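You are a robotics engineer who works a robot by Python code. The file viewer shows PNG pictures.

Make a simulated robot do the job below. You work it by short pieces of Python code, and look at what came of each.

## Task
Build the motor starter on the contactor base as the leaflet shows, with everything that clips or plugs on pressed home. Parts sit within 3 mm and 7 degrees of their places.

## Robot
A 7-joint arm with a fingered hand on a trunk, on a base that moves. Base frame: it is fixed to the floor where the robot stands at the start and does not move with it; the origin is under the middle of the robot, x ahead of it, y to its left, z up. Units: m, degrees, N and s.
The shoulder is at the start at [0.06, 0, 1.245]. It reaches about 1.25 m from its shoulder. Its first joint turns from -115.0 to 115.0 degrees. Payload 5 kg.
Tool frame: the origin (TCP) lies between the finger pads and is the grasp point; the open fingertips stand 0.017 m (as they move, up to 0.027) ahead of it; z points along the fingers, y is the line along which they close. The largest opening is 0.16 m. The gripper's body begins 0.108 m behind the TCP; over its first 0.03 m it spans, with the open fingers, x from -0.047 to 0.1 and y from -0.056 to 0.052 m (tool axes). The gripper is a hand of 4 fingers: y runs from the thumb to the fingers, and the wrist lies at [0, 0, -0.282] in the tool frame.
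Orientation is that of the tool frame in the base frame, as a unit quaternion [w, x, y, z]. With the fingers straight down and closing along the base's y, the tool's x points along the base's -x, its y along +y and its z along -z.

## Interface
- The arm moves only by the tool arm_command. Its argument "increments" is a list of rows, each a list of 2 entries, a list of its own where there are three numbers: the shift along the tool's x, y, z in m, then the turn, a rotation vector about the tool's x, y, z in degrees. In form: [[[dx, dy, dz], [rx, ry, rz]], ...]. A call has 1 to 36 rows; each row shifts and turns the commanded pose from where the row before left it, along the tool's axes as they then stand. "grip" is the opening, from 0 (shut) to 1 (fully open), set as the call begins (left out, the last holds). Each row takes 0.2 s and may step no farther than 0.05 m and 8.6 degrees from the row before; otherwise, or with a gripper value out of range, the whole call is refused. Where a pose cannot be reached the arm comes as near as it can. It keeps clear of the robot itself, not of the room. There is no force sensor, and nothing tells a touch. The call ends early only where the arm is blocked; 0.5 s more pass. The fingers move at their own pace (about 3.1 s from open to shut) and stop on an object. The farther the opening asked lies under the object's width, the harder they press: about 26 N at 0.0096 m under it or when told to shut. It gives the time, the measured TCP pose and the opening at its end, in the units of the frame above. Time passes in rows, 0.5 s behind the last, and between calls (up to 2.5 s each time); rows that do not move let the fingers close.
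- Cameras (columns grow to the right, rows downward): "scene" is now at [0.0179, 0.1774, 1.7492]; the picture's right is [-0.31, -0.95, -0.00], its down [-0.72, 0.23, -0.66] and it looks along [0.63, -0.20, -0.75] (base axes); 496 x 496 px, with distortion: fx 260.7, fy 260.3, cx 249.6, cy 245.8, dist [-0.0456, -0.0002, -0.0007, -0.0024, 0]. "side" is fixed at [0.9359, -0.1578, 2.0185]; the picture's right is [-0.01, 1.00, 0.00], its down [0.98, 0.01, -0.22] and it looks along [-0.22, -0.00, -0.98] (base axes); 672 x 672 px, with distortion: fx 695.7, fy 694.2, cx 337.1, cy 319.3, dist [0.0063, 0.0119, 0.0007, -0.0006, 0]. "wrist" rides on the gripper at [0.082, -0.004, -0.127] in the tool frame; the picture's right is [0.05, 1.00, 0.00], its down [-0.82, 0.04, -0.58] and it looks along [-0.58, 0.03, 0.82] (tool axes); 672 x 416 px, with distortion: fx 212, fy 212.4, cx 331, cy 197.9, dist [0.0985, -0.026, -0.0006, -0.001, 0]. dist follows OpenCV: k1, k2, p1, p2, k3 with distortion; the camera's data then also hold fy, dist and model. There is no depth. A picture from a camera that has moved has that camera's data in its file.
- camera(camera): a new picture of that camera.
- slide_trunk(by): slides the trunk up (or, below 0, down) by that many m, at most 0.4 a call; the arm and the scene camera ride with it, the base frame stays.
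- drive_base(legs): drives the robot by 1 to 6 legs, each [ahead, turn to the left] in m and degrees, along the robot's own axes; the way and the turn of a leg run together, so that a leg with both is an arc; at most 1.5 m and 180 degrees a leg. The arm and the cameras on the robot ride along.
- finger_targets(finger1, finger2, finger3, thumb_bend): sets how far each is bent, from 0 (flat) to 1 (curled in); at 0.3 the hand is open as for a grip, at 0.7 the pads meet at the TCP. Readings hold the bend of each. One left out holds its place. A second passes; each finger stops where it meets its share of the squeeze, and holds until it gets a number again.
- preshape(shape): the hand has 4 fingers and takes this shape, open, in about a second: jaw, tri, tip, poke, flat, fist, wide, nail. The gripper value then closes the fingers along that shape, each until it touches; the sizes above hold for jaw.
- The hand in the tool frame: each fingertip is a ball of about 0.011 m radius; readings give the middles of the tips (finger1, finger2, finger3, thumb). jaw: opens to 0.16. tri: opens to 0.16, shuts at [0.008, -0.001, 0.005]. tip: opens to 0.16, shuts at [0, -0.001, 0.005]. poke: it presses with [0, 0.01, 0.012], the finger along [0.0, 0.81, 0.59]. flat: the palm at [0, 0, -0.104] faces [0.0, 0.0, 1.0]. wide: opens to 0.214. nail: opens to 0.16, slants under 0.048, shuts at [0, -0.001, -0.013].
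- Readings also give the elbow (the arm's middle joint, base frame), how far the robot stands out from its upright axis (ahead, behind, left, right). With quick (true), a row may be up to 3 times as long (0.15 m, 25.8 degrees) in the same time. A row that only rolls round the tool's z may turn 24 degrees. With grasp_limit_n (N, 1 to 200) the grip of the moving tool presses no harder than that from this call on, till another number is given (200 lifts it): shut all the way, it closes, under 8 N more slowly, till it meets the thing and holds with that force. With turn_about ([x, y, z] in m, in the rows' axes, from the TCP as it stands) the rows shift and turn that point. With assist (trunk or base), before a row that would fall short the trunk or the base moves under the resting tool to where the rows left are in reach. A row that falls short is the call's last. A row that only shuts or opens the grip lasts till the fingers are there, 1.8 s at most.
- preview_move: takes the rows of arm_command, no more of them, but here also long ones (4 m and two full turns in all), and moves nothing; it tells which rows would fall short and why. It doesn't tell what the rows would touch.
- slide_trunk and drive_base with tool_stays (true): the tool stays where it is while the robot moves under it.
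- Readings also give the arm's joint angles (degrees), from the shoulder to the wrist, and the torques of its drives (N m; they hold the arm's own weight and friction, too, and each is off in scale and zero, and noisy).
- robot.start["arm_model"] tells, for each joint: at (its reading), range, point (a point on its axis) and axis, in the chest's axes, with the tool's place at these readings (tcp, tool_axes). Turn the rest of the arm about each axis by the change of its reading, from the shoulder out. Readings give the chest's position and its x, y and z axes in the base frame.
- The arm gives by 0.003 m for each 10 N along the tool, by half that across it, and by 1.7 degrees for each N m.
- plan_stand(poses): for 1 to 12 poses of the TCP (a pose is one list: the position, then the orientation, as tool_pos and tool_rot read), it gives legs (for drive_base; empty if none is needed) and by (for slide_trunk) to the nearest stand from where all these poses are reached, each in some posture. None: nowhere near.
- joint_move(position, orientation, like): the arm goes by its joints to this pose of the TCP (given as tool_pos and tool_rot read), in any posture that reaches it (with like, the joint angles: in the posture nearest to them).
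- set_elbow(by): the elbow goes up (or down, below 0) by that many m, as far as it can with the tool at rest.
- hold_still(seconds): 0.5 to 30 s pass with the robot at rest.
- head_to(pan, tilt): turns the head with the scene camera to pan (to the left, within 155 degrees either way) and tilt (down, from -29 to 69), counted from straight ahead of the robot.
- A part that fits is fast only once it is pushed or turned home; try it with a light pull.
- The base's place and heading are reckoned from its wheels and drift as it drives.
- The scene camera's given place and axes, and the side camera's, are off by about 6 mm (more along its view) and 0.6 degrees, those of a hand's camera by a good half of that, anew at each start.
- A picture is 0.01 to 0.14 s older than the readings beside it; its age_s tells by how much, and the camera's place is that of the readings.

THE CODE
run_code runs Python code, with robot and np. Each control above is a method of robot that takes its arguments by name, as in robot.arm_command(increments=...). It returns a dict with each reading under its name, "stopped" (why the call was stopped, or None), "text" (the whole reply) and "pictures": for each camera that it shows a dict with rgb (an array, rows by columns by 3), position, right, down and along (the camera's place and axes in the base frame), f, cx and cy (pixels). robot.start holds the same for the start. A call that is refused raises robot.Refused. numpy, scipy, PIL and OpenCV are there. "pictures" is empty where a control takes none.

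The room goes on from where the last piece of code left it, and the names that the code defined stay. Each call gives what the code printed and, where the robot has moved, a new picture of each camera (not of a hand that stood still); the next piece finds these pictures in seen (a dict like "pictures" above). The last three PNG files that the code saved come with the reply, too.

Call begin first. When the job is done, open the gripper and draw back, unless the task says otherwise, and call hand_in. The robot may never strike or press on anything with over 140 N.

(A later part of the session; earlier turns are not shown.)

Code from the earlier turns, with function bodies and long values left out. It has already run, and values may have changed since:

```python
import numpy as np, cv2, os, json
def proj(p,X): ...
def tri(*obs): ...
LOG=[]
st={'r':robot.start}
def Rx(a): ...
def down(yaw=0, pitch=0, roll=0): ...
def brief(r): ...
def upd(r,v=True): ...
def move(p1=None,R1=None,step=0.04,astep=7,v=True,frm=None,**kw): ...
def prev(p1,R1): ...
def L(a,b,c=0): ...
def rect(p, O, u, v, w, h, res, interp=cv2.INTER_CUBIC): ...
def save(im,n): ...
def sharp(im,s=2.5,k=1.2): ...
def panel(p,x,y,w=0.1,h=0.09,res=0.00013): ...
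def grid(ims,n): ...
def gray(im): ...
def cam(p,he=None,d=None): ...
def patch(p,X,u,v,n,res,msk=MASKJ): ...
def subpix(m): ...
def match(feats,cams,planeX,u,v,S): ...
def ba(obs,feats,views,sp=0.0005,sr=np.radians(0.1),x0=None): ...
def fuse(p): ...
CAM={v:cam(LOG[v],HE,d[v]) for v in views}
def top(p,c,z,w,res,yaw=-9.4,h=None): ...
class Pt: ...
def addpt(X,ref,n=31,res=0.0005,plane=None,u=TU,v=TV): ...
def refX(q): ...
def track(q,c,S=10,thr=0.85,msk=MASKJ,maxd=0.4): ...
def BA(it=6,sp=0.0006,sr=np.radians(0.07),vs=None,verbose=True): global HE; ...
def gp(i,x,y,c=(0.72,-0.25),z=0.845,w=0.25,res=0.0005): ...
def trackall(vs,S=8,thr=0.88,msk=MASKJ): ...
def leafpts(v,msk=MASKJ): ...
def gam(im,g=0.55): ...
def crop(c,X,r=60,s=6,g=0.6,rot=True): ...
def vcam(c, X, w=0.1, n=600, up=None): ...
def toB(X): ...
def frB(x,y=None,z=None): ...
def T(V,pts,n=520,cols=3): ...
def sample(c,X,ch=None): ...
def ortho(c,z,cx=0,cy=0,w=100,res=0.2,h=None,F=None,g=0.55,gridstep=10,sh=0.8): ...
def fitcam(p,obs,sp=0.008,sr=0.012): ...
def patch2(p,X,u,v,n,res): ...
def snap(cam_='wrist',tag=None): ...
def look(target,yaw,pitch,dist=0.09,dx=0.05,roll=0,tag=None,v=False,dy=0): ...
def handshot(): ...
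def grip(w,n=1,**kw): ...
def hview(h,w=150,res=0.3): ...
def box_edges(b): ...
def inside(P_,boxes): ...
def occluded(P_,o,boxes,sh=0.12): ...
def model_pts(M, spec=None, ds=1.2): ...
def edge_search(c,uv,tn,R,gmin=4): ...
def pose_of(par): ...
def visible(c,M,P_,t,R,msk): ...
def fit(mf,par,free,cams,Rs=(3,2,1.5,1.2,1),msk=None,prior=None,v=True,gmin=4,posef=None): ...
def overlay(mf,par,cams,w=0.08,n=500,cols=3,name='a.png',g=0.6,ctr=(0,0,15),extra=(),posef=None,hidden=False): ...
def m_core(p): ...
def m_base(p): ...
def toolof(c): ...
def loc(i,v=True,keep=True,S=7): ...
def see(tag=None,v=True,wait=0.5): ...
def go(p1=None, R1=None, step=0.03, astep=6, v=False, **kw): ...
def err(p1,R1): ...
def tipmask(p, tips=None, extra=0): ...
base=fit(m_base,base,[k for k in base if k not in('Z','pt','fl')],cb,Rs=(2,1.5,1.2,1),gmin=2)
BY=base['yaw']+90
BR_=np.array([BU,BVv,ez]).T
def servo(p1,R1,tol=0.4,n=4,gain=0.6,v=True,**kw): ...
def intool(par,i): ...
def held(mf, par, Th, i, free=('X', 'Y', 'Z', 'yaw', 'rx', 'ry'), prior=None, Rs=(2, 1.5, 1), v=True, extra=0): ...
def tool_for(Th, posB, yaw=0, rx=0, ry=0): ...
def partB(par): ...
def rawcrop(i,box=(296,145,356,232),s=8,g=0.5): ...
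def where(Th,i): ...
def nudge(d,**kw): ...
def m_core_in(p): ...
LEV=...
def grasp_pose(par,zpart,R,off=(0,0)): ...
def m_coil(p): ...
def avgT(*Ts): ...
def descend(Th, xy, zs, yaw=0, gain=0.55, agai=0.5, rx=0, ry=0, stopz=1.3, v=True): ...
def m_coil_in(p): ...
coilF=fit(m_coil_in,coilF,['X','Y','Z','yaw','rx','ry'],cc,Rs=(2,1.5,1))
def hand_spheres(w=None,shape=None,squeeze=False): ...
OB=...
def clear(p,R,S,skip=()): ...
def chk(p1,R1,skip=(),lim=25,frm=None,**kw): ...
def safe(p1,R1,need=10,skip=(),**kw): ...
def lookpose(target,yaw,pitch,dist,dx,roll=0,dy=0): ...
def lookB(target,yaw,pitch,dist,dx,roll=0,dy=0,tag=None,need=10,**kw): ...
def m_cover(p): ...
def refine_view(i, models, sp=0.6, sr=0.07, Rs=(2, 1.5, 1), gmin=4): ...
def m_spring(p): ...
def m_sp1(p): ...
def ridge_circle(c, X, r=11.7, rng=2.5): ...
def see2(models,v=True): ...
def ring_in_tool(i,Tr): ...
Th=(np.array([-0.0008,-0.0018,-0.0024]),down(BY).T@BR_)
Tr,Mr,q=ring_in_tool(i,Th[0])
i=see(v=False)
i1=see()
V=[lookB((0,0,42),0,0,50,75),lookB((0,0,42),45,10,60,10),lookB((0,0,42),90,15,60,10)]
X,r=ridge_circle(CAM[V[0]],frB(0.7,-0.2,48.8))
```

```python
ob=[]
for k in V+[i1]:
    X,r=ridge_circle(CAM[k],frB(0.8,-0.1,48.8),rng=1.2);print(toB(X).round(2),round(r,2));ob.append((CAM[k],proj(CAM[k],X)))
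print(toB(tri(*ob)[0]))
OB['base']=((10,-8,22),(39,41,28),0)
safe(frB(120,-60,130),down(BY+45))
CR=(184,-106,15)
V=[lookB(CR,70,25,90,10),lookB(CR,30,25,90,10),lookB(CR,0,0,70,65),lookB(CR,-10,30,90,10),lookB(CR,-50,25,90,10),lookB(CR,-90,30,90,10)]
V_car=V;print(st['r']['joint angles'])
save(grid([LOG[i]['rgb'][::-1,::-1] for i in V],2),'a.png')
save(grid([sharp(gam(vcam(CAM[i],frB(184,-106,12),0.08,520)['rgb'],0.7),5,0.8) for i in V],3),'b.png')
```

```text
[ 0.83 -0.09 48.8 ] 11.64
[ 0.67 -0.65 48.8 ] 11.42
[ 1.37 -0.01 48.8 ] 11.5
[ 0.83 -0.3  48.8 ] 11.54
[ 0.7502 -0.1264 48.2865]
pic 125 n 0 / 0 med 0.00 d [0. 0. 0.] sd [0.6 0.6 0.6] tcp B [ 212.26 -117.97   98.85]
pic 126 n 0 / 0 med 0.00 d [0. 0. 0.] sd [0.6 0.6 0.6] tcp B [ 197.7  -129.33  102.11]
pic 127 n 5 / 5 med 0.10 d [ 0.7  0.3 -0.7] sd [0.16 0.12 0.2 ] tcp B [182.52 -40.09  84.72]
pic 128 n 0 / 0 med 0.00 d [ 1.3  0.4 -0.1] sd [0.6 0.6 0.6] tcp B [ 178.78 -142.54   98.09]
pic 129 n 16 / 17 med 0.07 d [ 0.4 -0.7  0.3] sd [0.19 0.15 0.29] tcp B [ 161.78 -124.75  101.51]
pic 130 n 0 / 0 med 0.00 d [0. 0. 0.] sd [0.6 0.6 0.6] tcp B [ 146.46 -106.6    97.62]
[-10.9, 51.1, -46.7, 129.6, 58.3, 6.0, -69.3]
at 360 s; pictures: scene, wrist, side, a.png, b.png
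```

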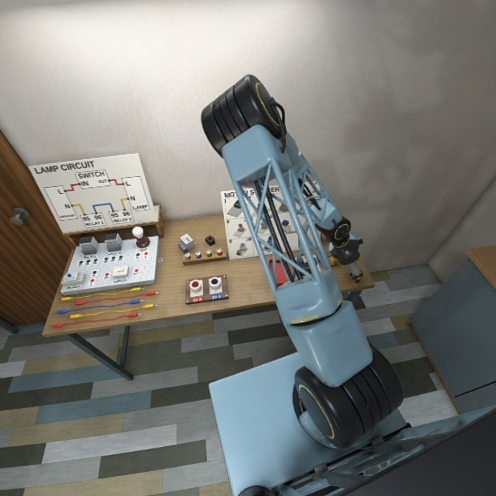

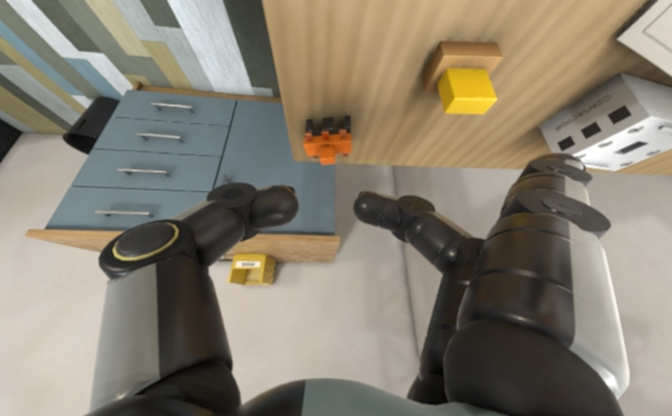

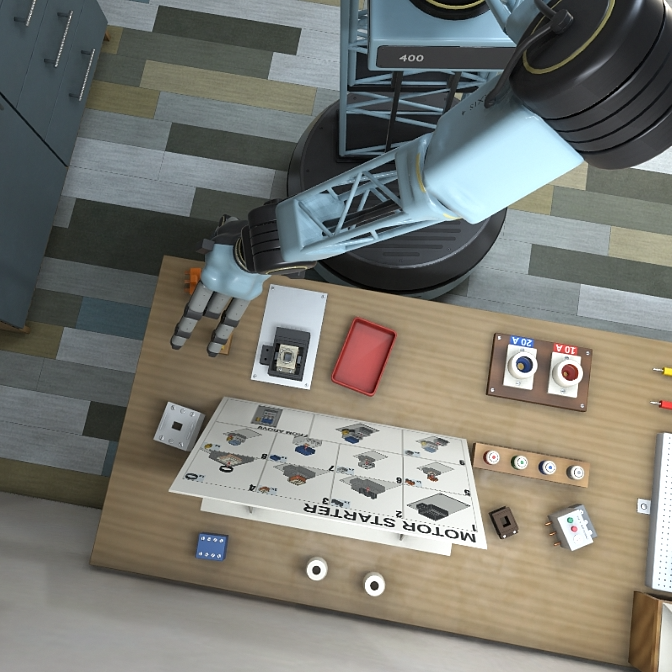

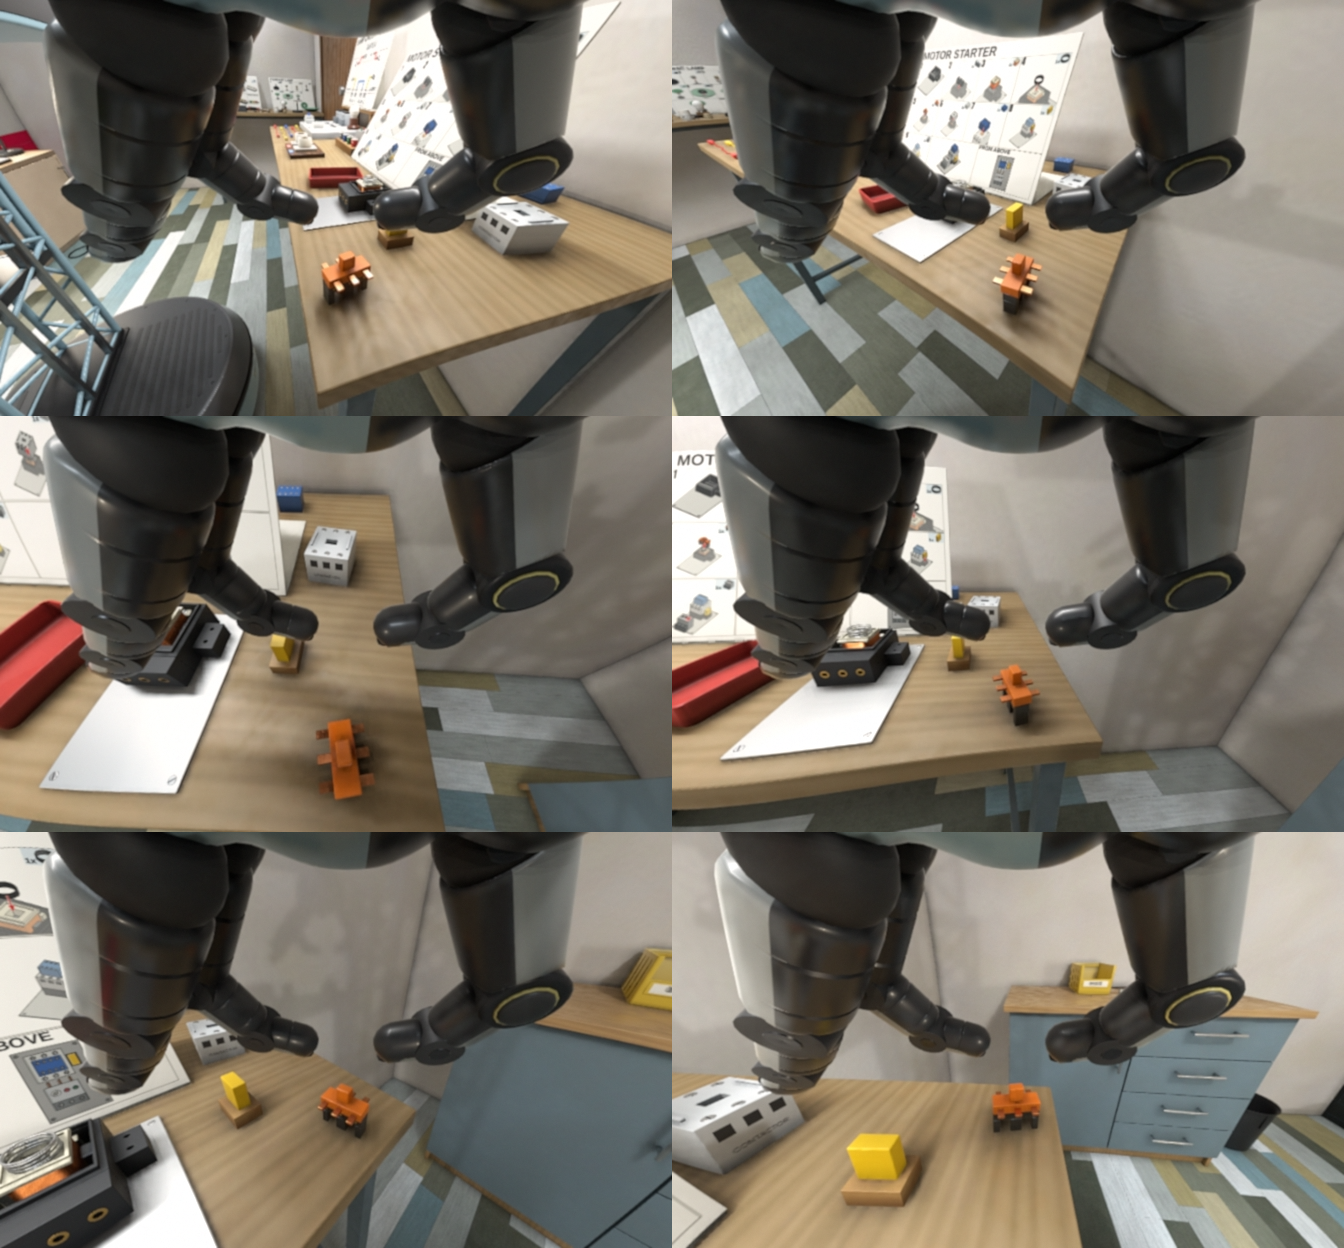

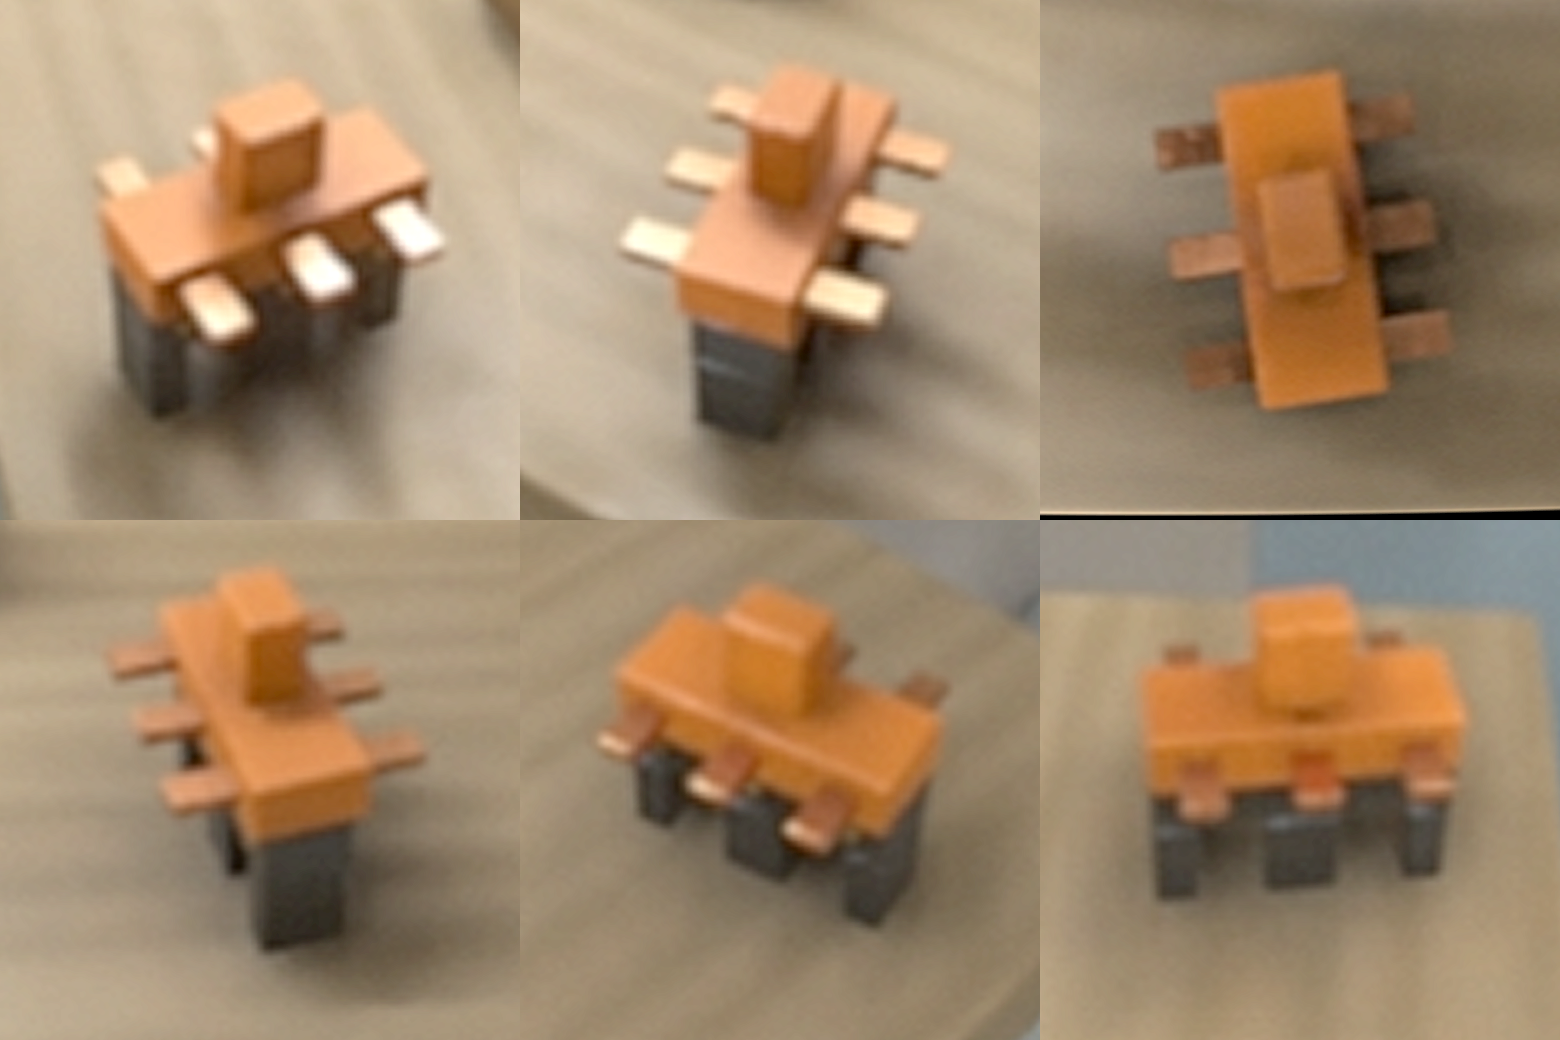

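```python
def m_car(p):
    l,t,o,c,yk,z1,z2,z3=p['l']/2,p['t']/2,p['o'],p['c']/2,p['yk'],p['z1'],p['z2'],p['z3']
    bx=[(-l,l,-t,t,yk,z1+1),(-l,-l+o,-t,t,0,z1+1),(l-o,l,-t,t,0,z1+1),(-c,c,-t,t,0,z1+1),(-p['A'],p['A'],-p['B'],p['B'],z1,z2),(-p['pa'],p['pa'],-p['pb'],p['pb'],z2-1,z3)]
    bx+=[(k*p['kp']-p['kw'],k*p['kp']+p['kw'],-p['kl'],p['kl'],p['k0'],p['k1']) for k in(-1,0,1)]
    return dict(boxes=bx)
VCs=[vcam(CAM[i],frB(184,-106,12),0.08,520) for i in V_car]
for n,pts in [('post top',[(270,108),(793,100),(1301,230),(260,597),(778,612),(1302,604)]),('body corner',[(155,283),(798,298),(1391,392),(370,768),(943,720)]),('foot',[(162,418),(774,440),(346,938)])]:
    X,e=T(VCs,pts);print(n,toB(X),e)
X,_=T(VCs,[(270,108),(793,100),(1301,230),(260,597),(778,612),(1302,604)])
car=dict(X=X[0]*1000,Y=X[1]*1000,Z=821.3,yaw=BY+9,rx=0,ry=0,l=45,t=13.3,o=6,c=11.3,yk=15,z1=22,z2=31,z3=X[2]*1000-821.3,A=23,B=9,pa=6.7,pb=4.7,kp=16.5,kw=3.2,kl=19,k0=25.5,k1=27.5)
cc=[CAM[k] for k in V_car]
car=fit(m_car,car,['X','Y','yaw','z1','z2','z3','k0','k1'],cc,Rs=(3,2.5,2))
fr=['X','Y','yaw','l','t','o','c','z1','z2','z3','A','B','pa','pb','kp','kw','kl','k0','k1']
for it in range(2):
    car=fit(m_car,car,fr,cc,Rs=(1.5,1.2))
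    for k in V_car: refine_view(k,[(m_car,car),(m_base,base)] if k in (127,128,129) else [(m_car,car)],Rs=(1.5,1))
    cc=[CAM[k] for k in V_car]
car=fit(m_car,car,fr+['Z'],cc,Rs=(1.2,1));partB(car)
_=overlay(m_car,car,cc,w=0.075,n=520,g=0.7,ctr=(0,0,22))
```

```text
post top [ 184.2709 -105.0304   44.1075] 9.9
body corner [ 197.5008 -125.0921   28.4664] 10.3
foot [ 195.3916 -124.7569   -5.377 ] 4.3
X=627.94(0.03) Y=-407.59(0.03) yaw=1.92(0.08) z1=24.75(0.11) z2=33.49(0.07) z3=48.79(0.10) k0=30.43(0.09) k1=30.33(0.08)
  res [(468, 0.81), (460, 0.61), (293, 0.53), (452, 0.63), (454, 0.42), (474, 0.56)]
X=627.73(0.03) Y=-407.53(0.03) yaw=1.35(0.14) l=44.86(0.08) t=13.77(0.14) o=5.68(0.14) c=10.50(0.27) z1=24.64(0.13) z2=33.52(0.08) z3=48.80(0.12) A=22.21(0.06) B=9.13(0.04) pa=6.50(0.11) pb=4.76(0.07) kp=16.50(5.00) kw=3.20(5.00) kl=19.00(5.00) k0=30.43(5.00) k1=30.33(5.00)
  res [(306, 0.67), (283, 0.66), (125, 0.23), (272, 0.43), (313, 0.29), (344, 0.32)]
X=627.91(0.03) Y=-407.48(0.03) yaw=1.88(0.11) l=45.02(0.11) t=13.27(0.10) o=5.94(0.14) c=10.84(0.25) z1=24.80(0.12) z2=33.71(0.06) z3=48.91(0.10) A=22.49(0.06) B=9.10(0.04) pa=6.60(0.08) pb=4.65(0.06) kp=16.50(5.00) kw=3.20(5.00) kl=19.00(5.00) k0=30.43(5.00) k1=30.33(5.00)
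  res [(308, 0.24), (280, 0.26), (108, 0.31), (303, 0.27), (295, 0.21), (325, 0.34)]
X=628.00(0.04) Y=-407.46(0.03) yaw=1.96(0.12) l=45.25(0.11) t=13.24(0.11) o=6.08(0.14) c=10.93(0.27) z1=24.70(0.18) z2=33.58(0.15) z3=48.74(0.17) A=22.62(0.06) B=9.12(0.04) pa=6.65(0.08) pb=4.62(0.06) kp=16.50(5.00) kw=3.20(5.00) kl=19.00(5.00) k0=30.43(5.00) k1=30.33(5.00) Z=821.51(0.13)
  res [(301, 0.22), (274, 0.25), (118, 0.36), (305, 0.25), (294, 0.21), (323, 0.27)]
  part in B [ 184.2  -104.96   -5.09] yaw,rx,ry [101.06   0.     0.  ]
at 360 s; pictures: a.png
```

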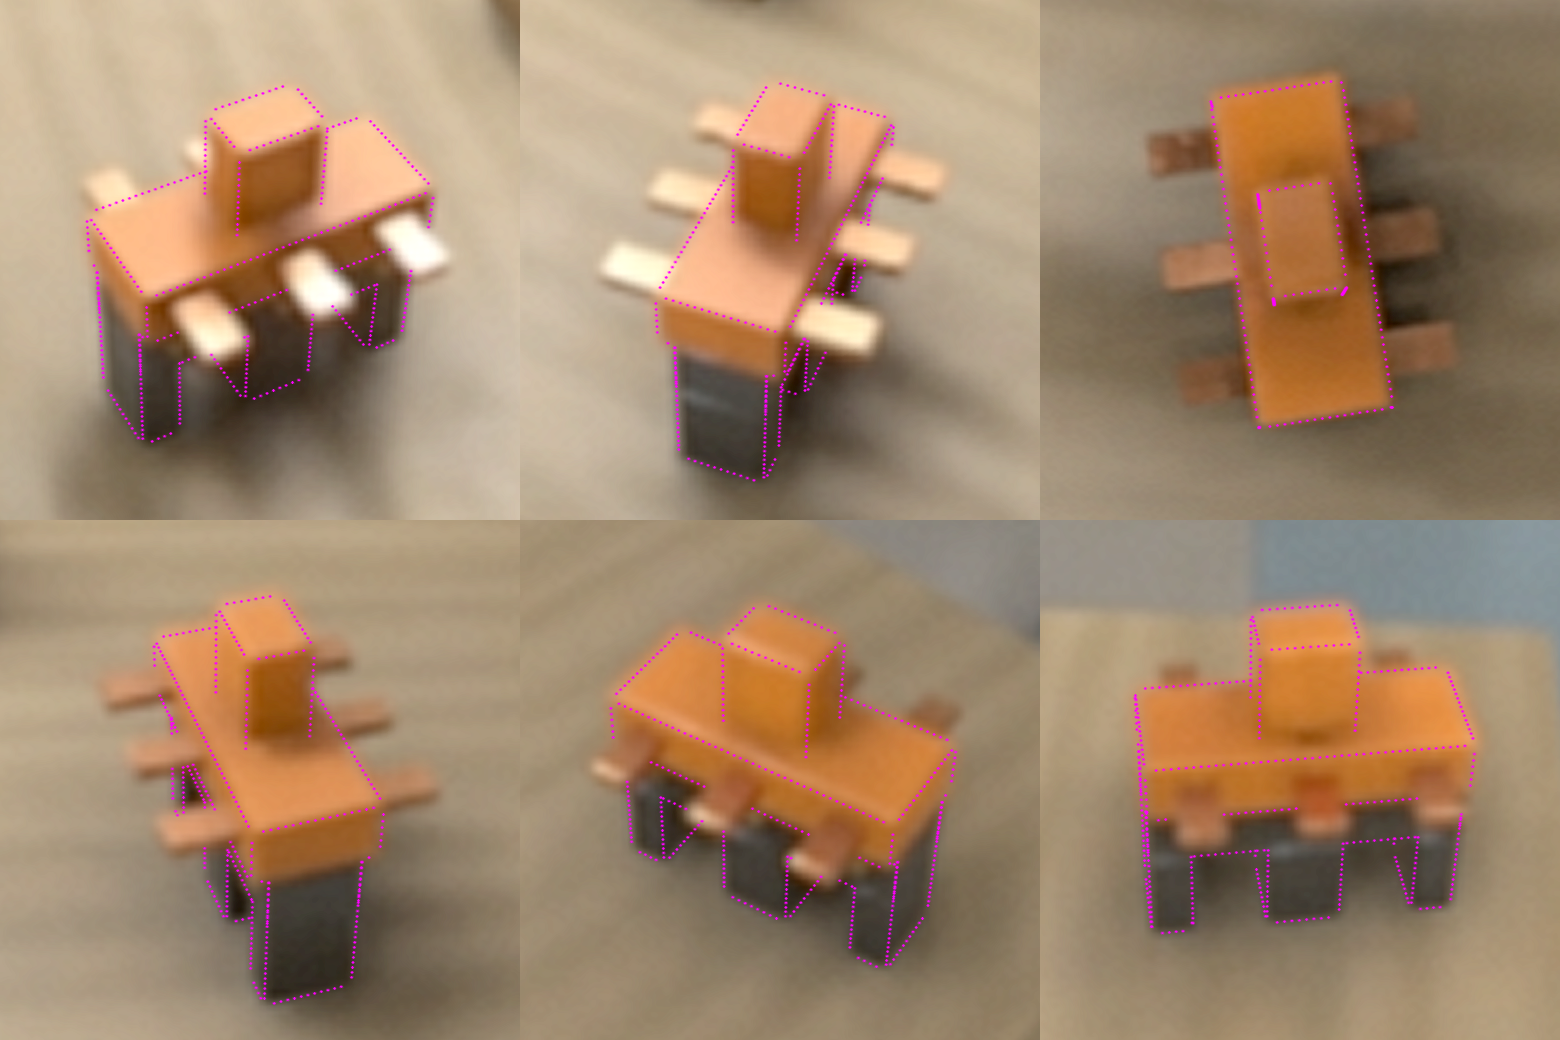

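```python
def m_car(p):
    l,t,o,c,yk,z1,z2,z3=p['l']/2,p['t']/2,p['o'],p['c']/2,p['yk'],p['z1'],p['z2'],p['z3']
    bx=[(-l,l,-t,t,yk,z1+1),(-l,-l+o,-t,t,0,z1+1),(l-o,l,-t,t,0,z1+1),(-c,c,-t,t,0,z1+1),(-p['A'],p['A'],-p['B'],p['B'],z1,z2),(-p['pa'],p['pa'],-p['pb'],p['pb'],z2-1,z3)]
    bx+=[(k*p['kp']-p['kw'],k*p['kp']+p['kw'],-p['kl'],p['kl'],p['k1']-1.8,p['k1']) for k in(-1,0,1)]
    return dict(boxes=bx)
car['k1']=30.8
car=fit(m_car,car,[k for k in fr if k!='k0']+['yk'],cc,Rs=(1.5,1.2,1))
OB['carrier']=((184.2,-105,20),(23,19,25),101)
safe(frB(170,-100,150),down(BY-20))
upd(robot.preshape(shape='tip'),False);grip(0.062,8,grasp_limit_n=10)
Rg=down(car['yaw']+90)@Rx(1.6*LEV)
pg=grasp_pose(car,29.2,Rg)
prev(pg+[0,0,0.09],Rg)
print(chk(pg,Rg,skip=('carrier',),squeeze=True,frm=(pg+[0,0,0.09],Rg)))
```

```text
X=628.09(0.03) Y=-407.42(0.03) yaw=1.98(0.09) l=45.29(0.11) t=13.24(0.12) o=6.08(0.14) c=11.17(0.26) z1=24.73(0.12) z2=33.57(0.06) z3=48.71(0.10) A=22.68(0.06) B=9.10(0.04) pa=6.68(0.08) pb=4.63(0.07) kp=15.98(0.05) kw=2.92(0.04) kl=18.77(0.07) k1=30.64(0.06) yk=17.05(0.24)
  res [(426, 0.24), (410, 0.3), (253, 0.48), (440, 0.24), (420, 0.25), (440, 0.28)]
w 0.0623 [[0.0305, 0.1199, -0.0107], [0.0001, 0.0403, 0.0064], [-0.0303, 0.1251, -0.015], [0.0, -0.0444, 0.0035]] None
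every row is in reach
fingertips at the last pose, as now bent (base frame): [[0.511, -0.442, 0.961], [0.588, -0.41, 0.941], [0.504, -0.382, 0.965], [0.673, -0.407, 0.941]]
{'table': (16, 2)}
at 367 s; pictures: scene, wrist, side
```

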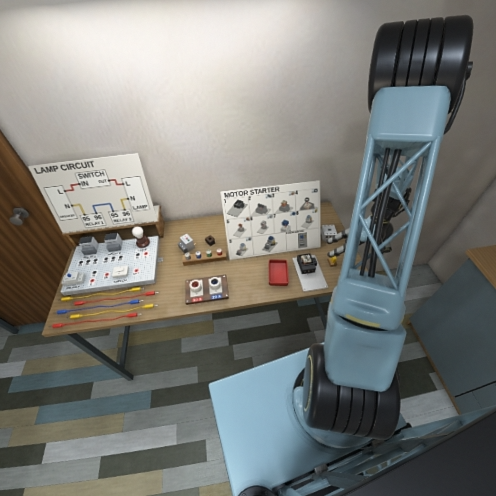

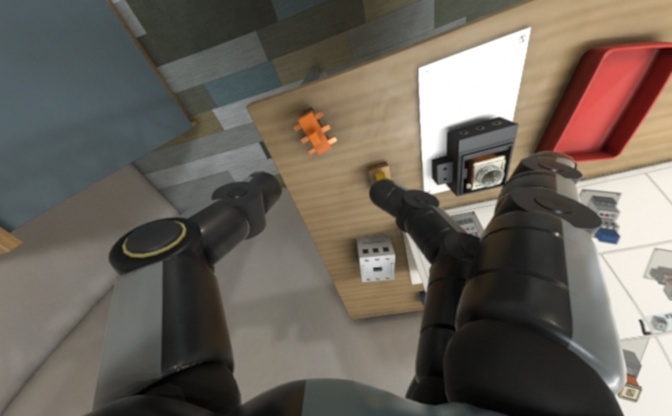

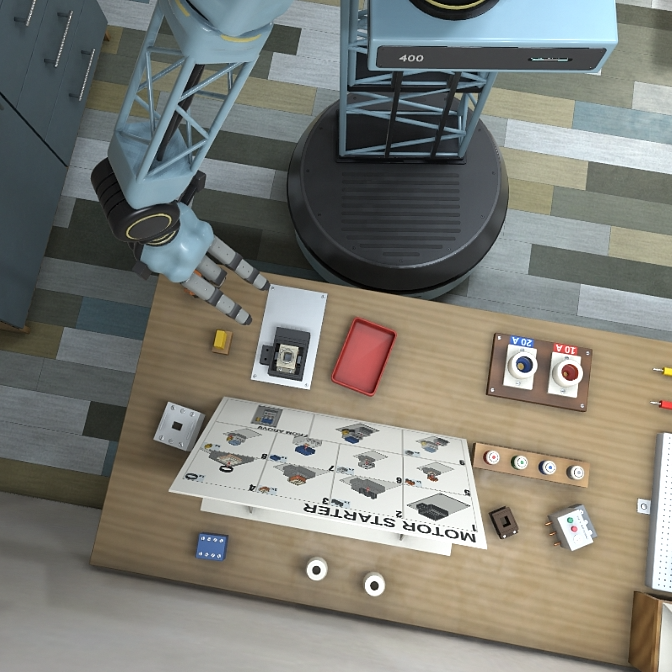

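```python
safe(pg+[0,0,0.09],Rg,v=True);print(st['r']['elbow'])
go(pg+[0,0,0.035],Rg,step=0.015);i=see2([(m_car,car)]);err(pg,Rg)
t_=fit(m_car,car,['X','Y','yaw'],[tipmask(i)],Rs=(3,2,1.5,1))
_=overlay(m_car,t_,[CAM[i]],w=0.1,n=700,g=0.7,ctr=(0,0,30));print(st['r']['joint angles'])
```

```text
t 372.1 pos [ 0.6285 -0.4099  0.9463] z [-0.034 -0.003 -0.999] yaw 91.9 w 0.0624 stop None q [91.3, 57.6, 60.8, 117.0, -68.3, 54.3, -172.3]
  err mm [ 0.1 -2.5  0.7] deg [-0.14  0.34 -0.03]
[0.264, -0.4344, 1.4938]
pic 131 tcp B [ 186.47 -104.37   64.33] d [-0.7  0.5  0.9]
   err B mm [ 2.39  0.18 35.38] deg [-0.28 -0.15 -0.16]
X=628.09(0.04) Y=-407.39(0.06) yaw=2.48(0.19)
  res [(395, 0.27)]
[88.8, 61.4, 56.1, 116.3, -73.5, 51.3, -169.2]
at 374 s; pictures: scene, wrist, side, a.png
```

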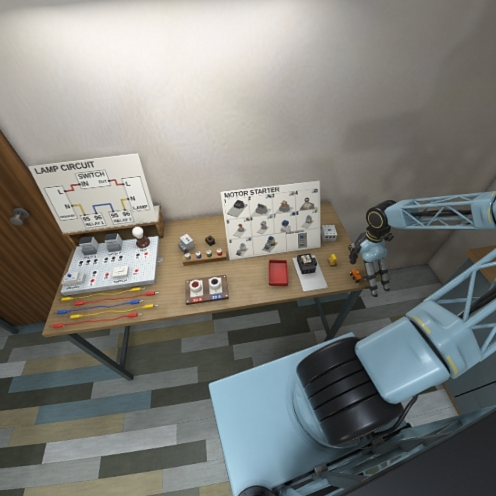

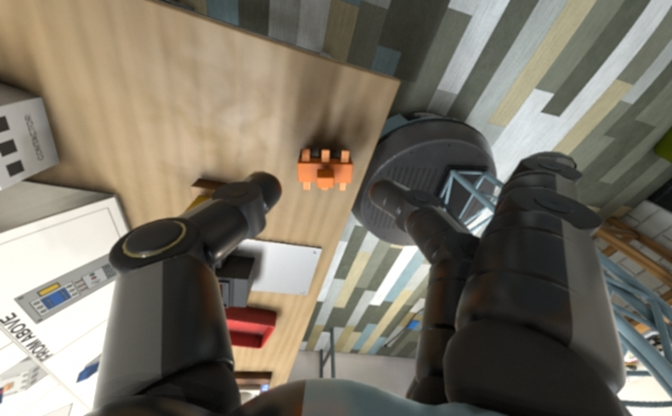

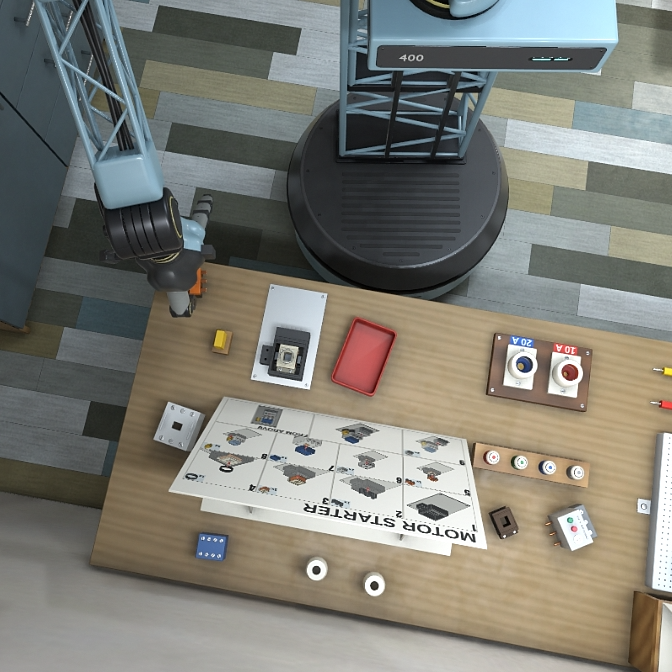

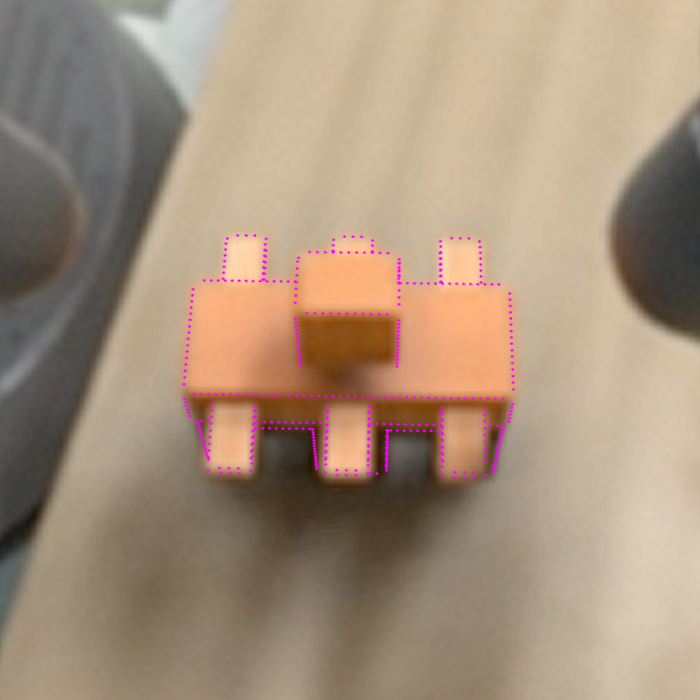

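```python
def servo2(p1,R1,models,tol=0.6,n=3,gain=0.6,**kw):
    go(p1,R1,**kw)
    for k in range(n):
        i=see2(models,False);p,R=st['est'];e=p1-p;print('pic',i,end='');err(p1,R1)
        if np.abs(e@BR_).max()*1000<tol or k==n-1: break
        go(p+gain*e,R)
    return i
pg=grasp_pose(car,29.4,Rg)
go(pg+[0,0,0.012],Rg,step=0.008);see2([(m_car,car)])
i0=servo2(pg,Rg,[(m_car,car)],step=0.004)
t_=fit(m_car,car,['X','Y','yaw'],[tipmask(i0)],Rs=(2,1.5,1));Th=intool(t_,i0);print(Th[0]*1000)
if np.abs(Th[0][:2]-[0,-0.0007]).max()<0.0015:
    grip(0.034,10,grasp_limit_n=10)
    i1=see();q1,Th1=held(m_car,car,Th,i1,extra=-0.001)
    nudge([0,0,8],step=0.003)
    upd(robot.hold_still(seconds=2),False)
    i2=see();q2,Th2=held(m_car,car,Th1,i2,extra=-0.001);partB(q2)
    save(np.hstack([overlay(m_car,q1,[CAM[i1]],w=0.08,n=700,g=0.7,ctr=(0,0,25),name=None),overlay(m_car,q2,[CAM[i2]],w=0.08,n=700,g=0.7,ctr=(0,0,25),name=None)]),'a.png')
```

```text
pic 132 tcp B [ 183.43 -105.18   40.43] d [ 0.3 -0.1 -0.5]
pic 133   err B mm [-0.21  1.56  0.4 ] deg [0.01 0.24 0.15]
pic 134   err B mm [ 0.31  0.46 -0.24] deg [-0.01  0.23  0.19]
X=628.00(0.04) Y=-407.65(0.07) yaw=2.46(0.19)
  res [(404, 0.32)]
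[-0.0439 -0.1001 34.0088]
w 0.0434 [[0.0309, 0.0953, 0.0038], [0.0005, 0.0301, 0.0062], [-0.0298, 0.0962, 0.0037], [0.0001, -0.0337, 0.0041]] None
pic 135 n 7 / 7 med 0.06 d [0.2 0.2 0.2] sd [0.36 0.38 0.32] tcp B [ 184.85 -104.33   28.73]
X=628.64(0.09) Y=-408.80(0.23) Z=822.05(0.32) yaw=2.66(0.20) rx=-0.73(0.31) ry=-0.23(0.16)
  res [(355, 0.31)]
  in tool [ 0.73 -0.99 33.26] moved [ 0.78 -0.89 -0.75] [ 0.19  0.73 -0.17] w 0.0434
pic 136 n 8 / 8 med 0.11 d [-0.4 -0.3 -0.1] sd [0.34 0.37 0.31] tcp B [ 184.78 -104.15   36.48]
X=628.76(0.08) Y=-408.51(0.20) Z=829.76(0.30) yaw=2.69(0.19) rx=-0.45(0.27) ry=-0.13(0.15)
  res [(361, 0.26)]
  in tool [ 0.51 -0.92 33.31] moved [-0.22  0.06  0.05] [-0.09 -0.23 -0.02] w 0.0434
  part in B [ 185.12 -104.05    3.16] yaw,rx,ry [101.8   -0.45  -0.13]
at 385 s; pictures: scene, wrist, side, a.png
```

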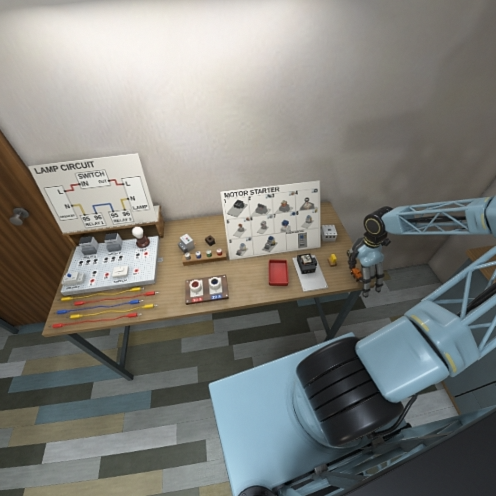

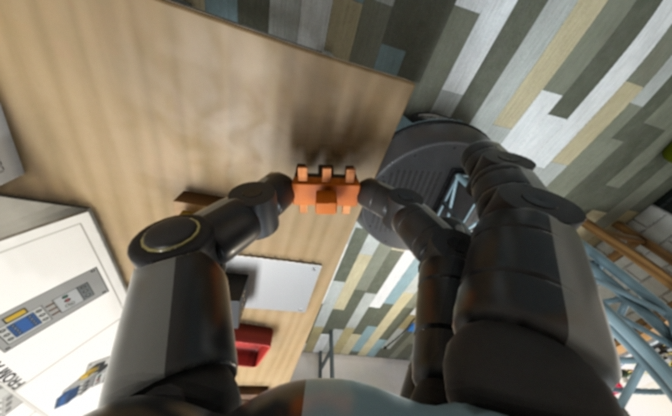

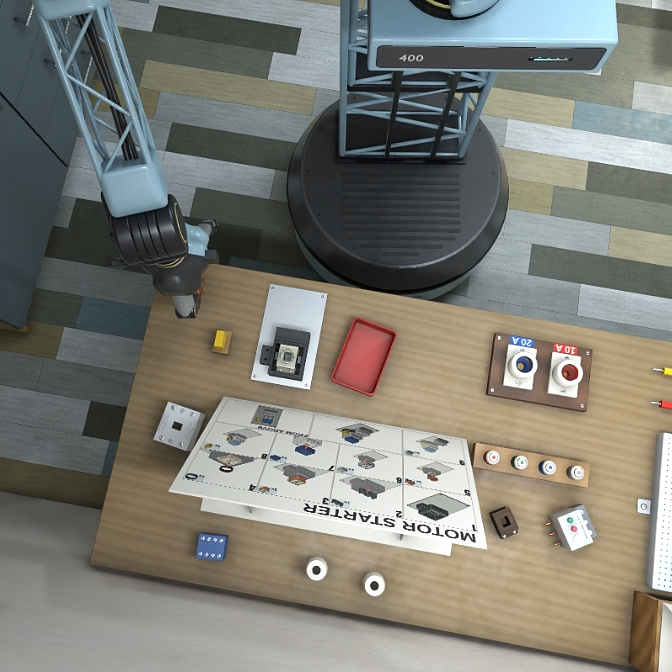

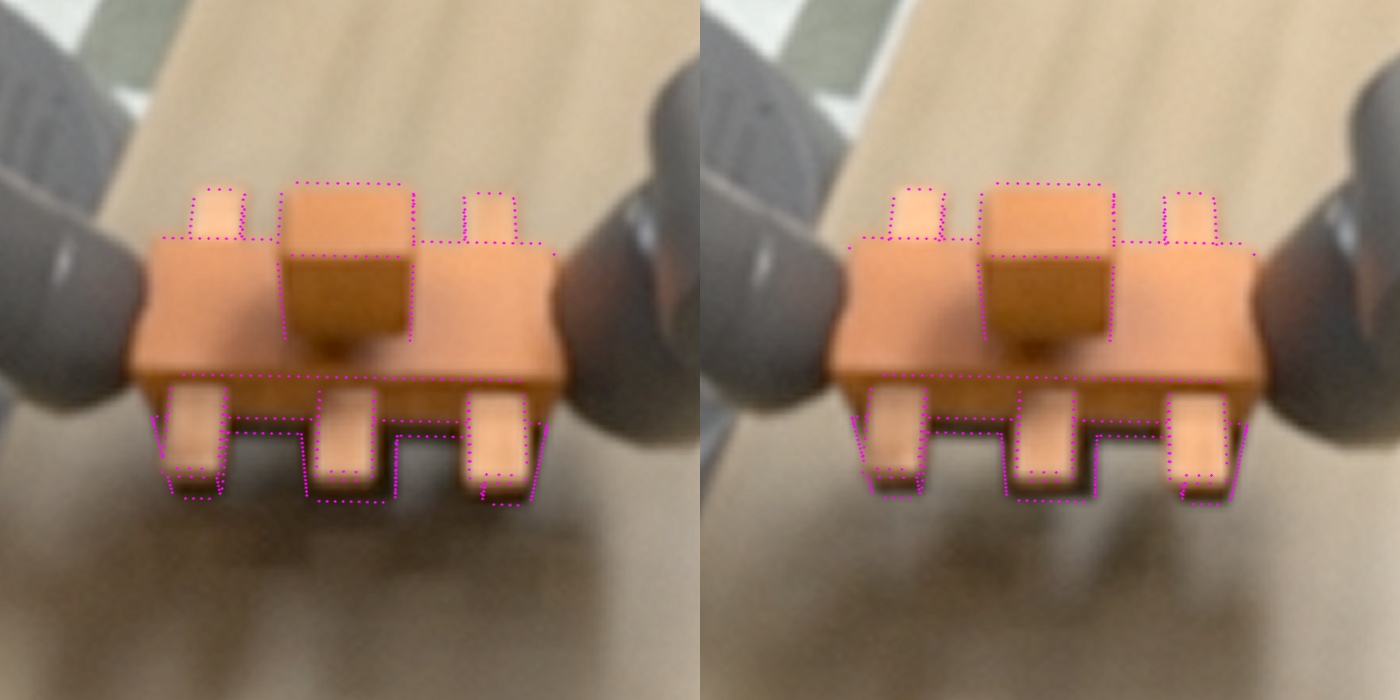

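```python
Th=(np.array([0.00022,-0.00092,0.03385]),avgT(Th1,Th2)[1])
nudge([0,0,75],step=0.02)
safe(*tool_for(Th,(110,-70,85),50),skip=('carrier',),step=0.02,astep=4)
del OB['carrier']
safe(*tool_for(Th,(0.7,-0.2,80),0),step=0.02,astep=4,v=True)
i=see();i,b=descend(Th,(0.7,-0.2),[68,58],agai=0.8)
q2,Th2=held(m_car,car,Th,i,extra=-0.001,prior=dict(Z=0.15));partB(q2)
_=overlay(m_car,q2,[CAM[i]],w=0.1,n=900,g=0.7,ctr=(0,0,10),extra=[(m_coil,coilF,(0,255,0))])
```

```text
t 391.9 pos [ 0.761  -0.2424  0.9388] z [ 0.02   0.018 -1.   ] yaw -9.5 w 0.0429 stop None q [61.3, 47.8, 45.3, 116.6, -54.2, 38.5, -60.4]
  err mm [ 0.8  0.5 -1.7] deg [-0.49 -0.01  0.06]
pic 137 n 50 / 50 med 0.07 d [ 0.2 -0.1 -0.6] sd [0.08 0.08 0.16] tcp B [ -0.12  -0.14 112.31]
pic 138 aim z 68  held part in B [ 0.39 -0.77 68.57] yaw,rx,ry [-0.44  0.14  0.09]
pic 139 aim z 58  held part in B [ 0.6  -0.32 58.66] yaw,rx,ry [0.05 0.07 0.09]
X=760.77(0.18) Y=-243.16(0.09) Z=885.26(0.14) yaw=-99.89(0.18) rx=1.44(0.30) ry=-0.36(0.17)
  res [(349, 0.28)]
  in tool [-0.22 -1.28 33.84] moved [-0.44 -0.36 -0.01] [ 0.47 -1.39  0.79] w 0.0429
  part in B [ 0.96  0.13 58.66] yaw,rx,ry [-0.78  1.44 -0.36]
at 396 s; pictures: scene, wrist, side, a.png
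```

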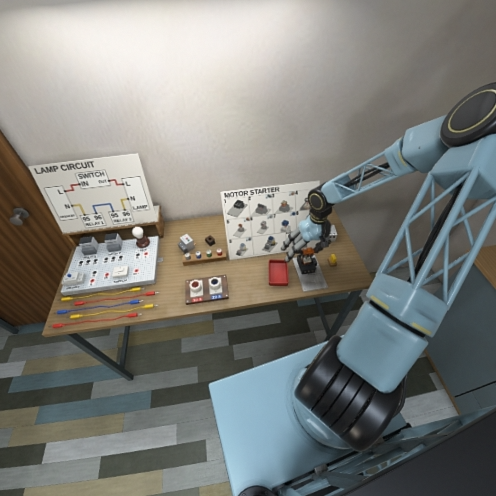

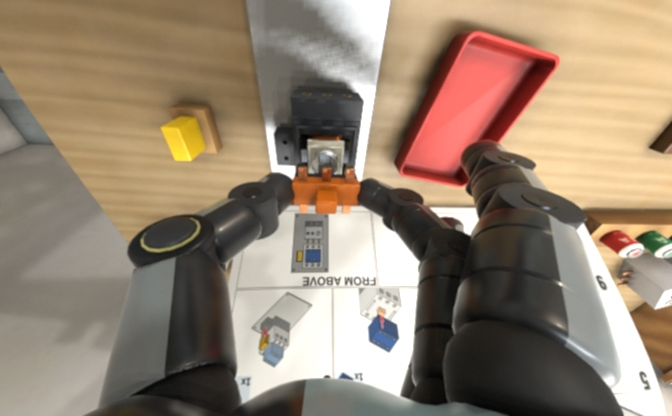

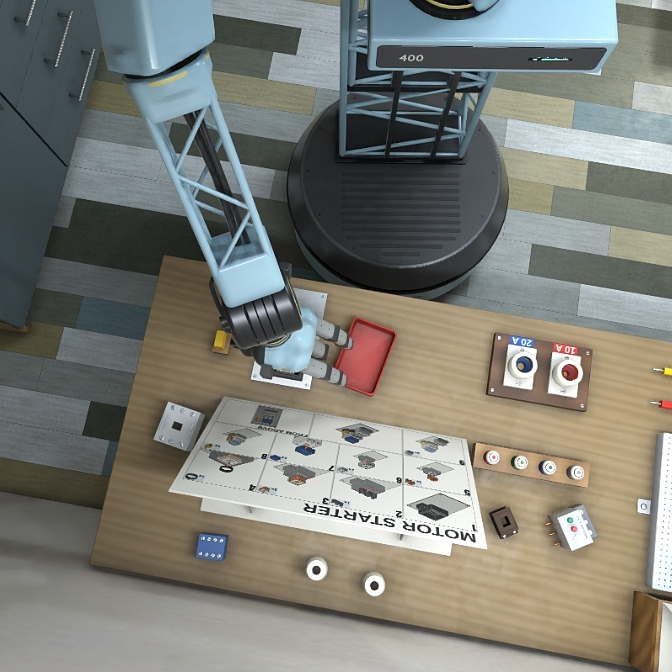

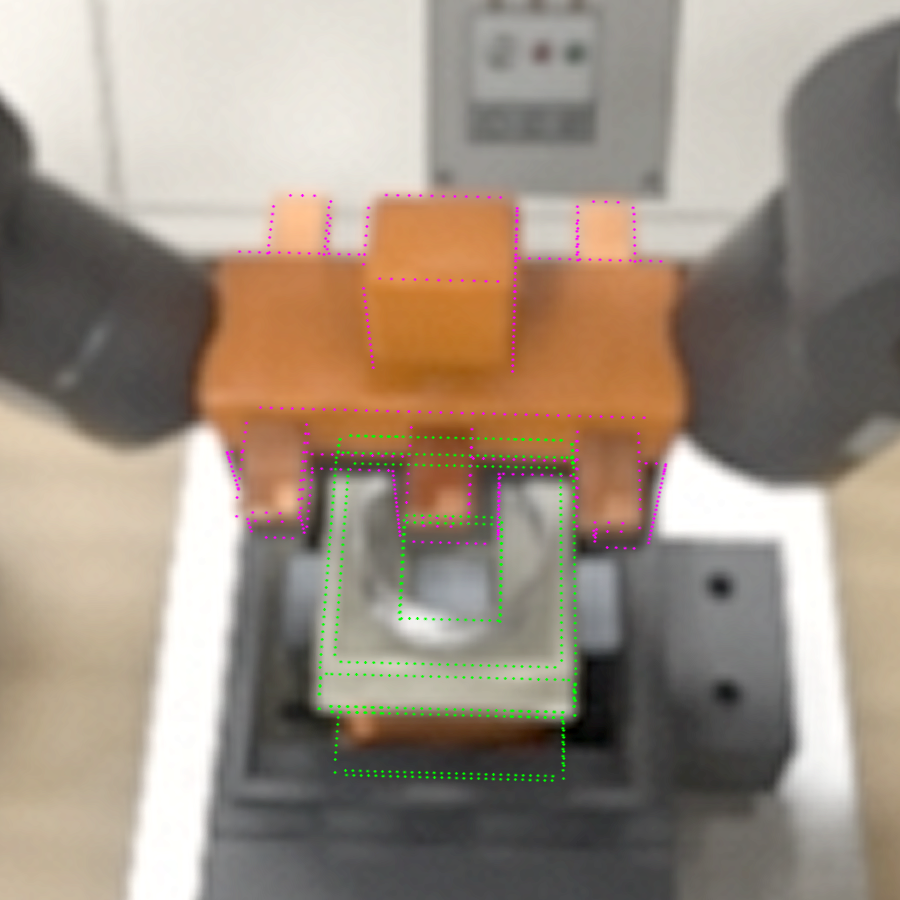

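```python
save(grid([rawcrop(k,(285,155,365,225),8,0.7) for k in (136,i)],2),'b.png')
Th=avgT(Th,Th2,Th2)
i,b=descend(Th,(0.65,-0.2),[52,47,44,42.5],agai=0)
q2,Th2=held(m_car,car,Th,i,extra=-0.001,prior=dict(Z=0.15));partB(q2)
_=overlay(m_car,q2,[CAM[i]],w=0.08,n=900,g=0.7,ctr=(0,0,10),extra=[(m_coil,coilF,(0,255,0))])
```

```text
pic 140 aim z 52  held part in B [ 0.98  0.31 51.25] yaw,rx,ry [-0.55  0.96 -0.24]
pic 141 aim z 47  held part in B [ 1.19  0.49 47.38] yaw,rx,ry [-0.54  1.01 -0.22]
pic 142 aim z 44  held part in B [ 0.32 -0.02 43.63] yaw,rx,ry [-0.53  0.99 -0.22]
pic 143 aim z 42.5  held part in B [ 0.36 -0.48 42.9 ] yaw,rx,ry [-0.54  0.97 -0.22]
X=759.57(0.18) Y=-242.26(0.13) Z=869.50(0.14) yaw=-99.63(0.19) rx=-0.04(0.28) ry=-0.14(0.23)
  res [(340, 0.32)]
  in tool [ 0.63 -1.06 33.84] moved [ 0.71  0.1  -0.01] [-0.09  1.01  0.01] w 0.0429
  part in B [ 0.26 -1.19 42.9 ] yaw,rx,ry [-0.52 -0.04 -0.14]
at 401 s; pictures: scene, wrist, side, b.png, a.png
```

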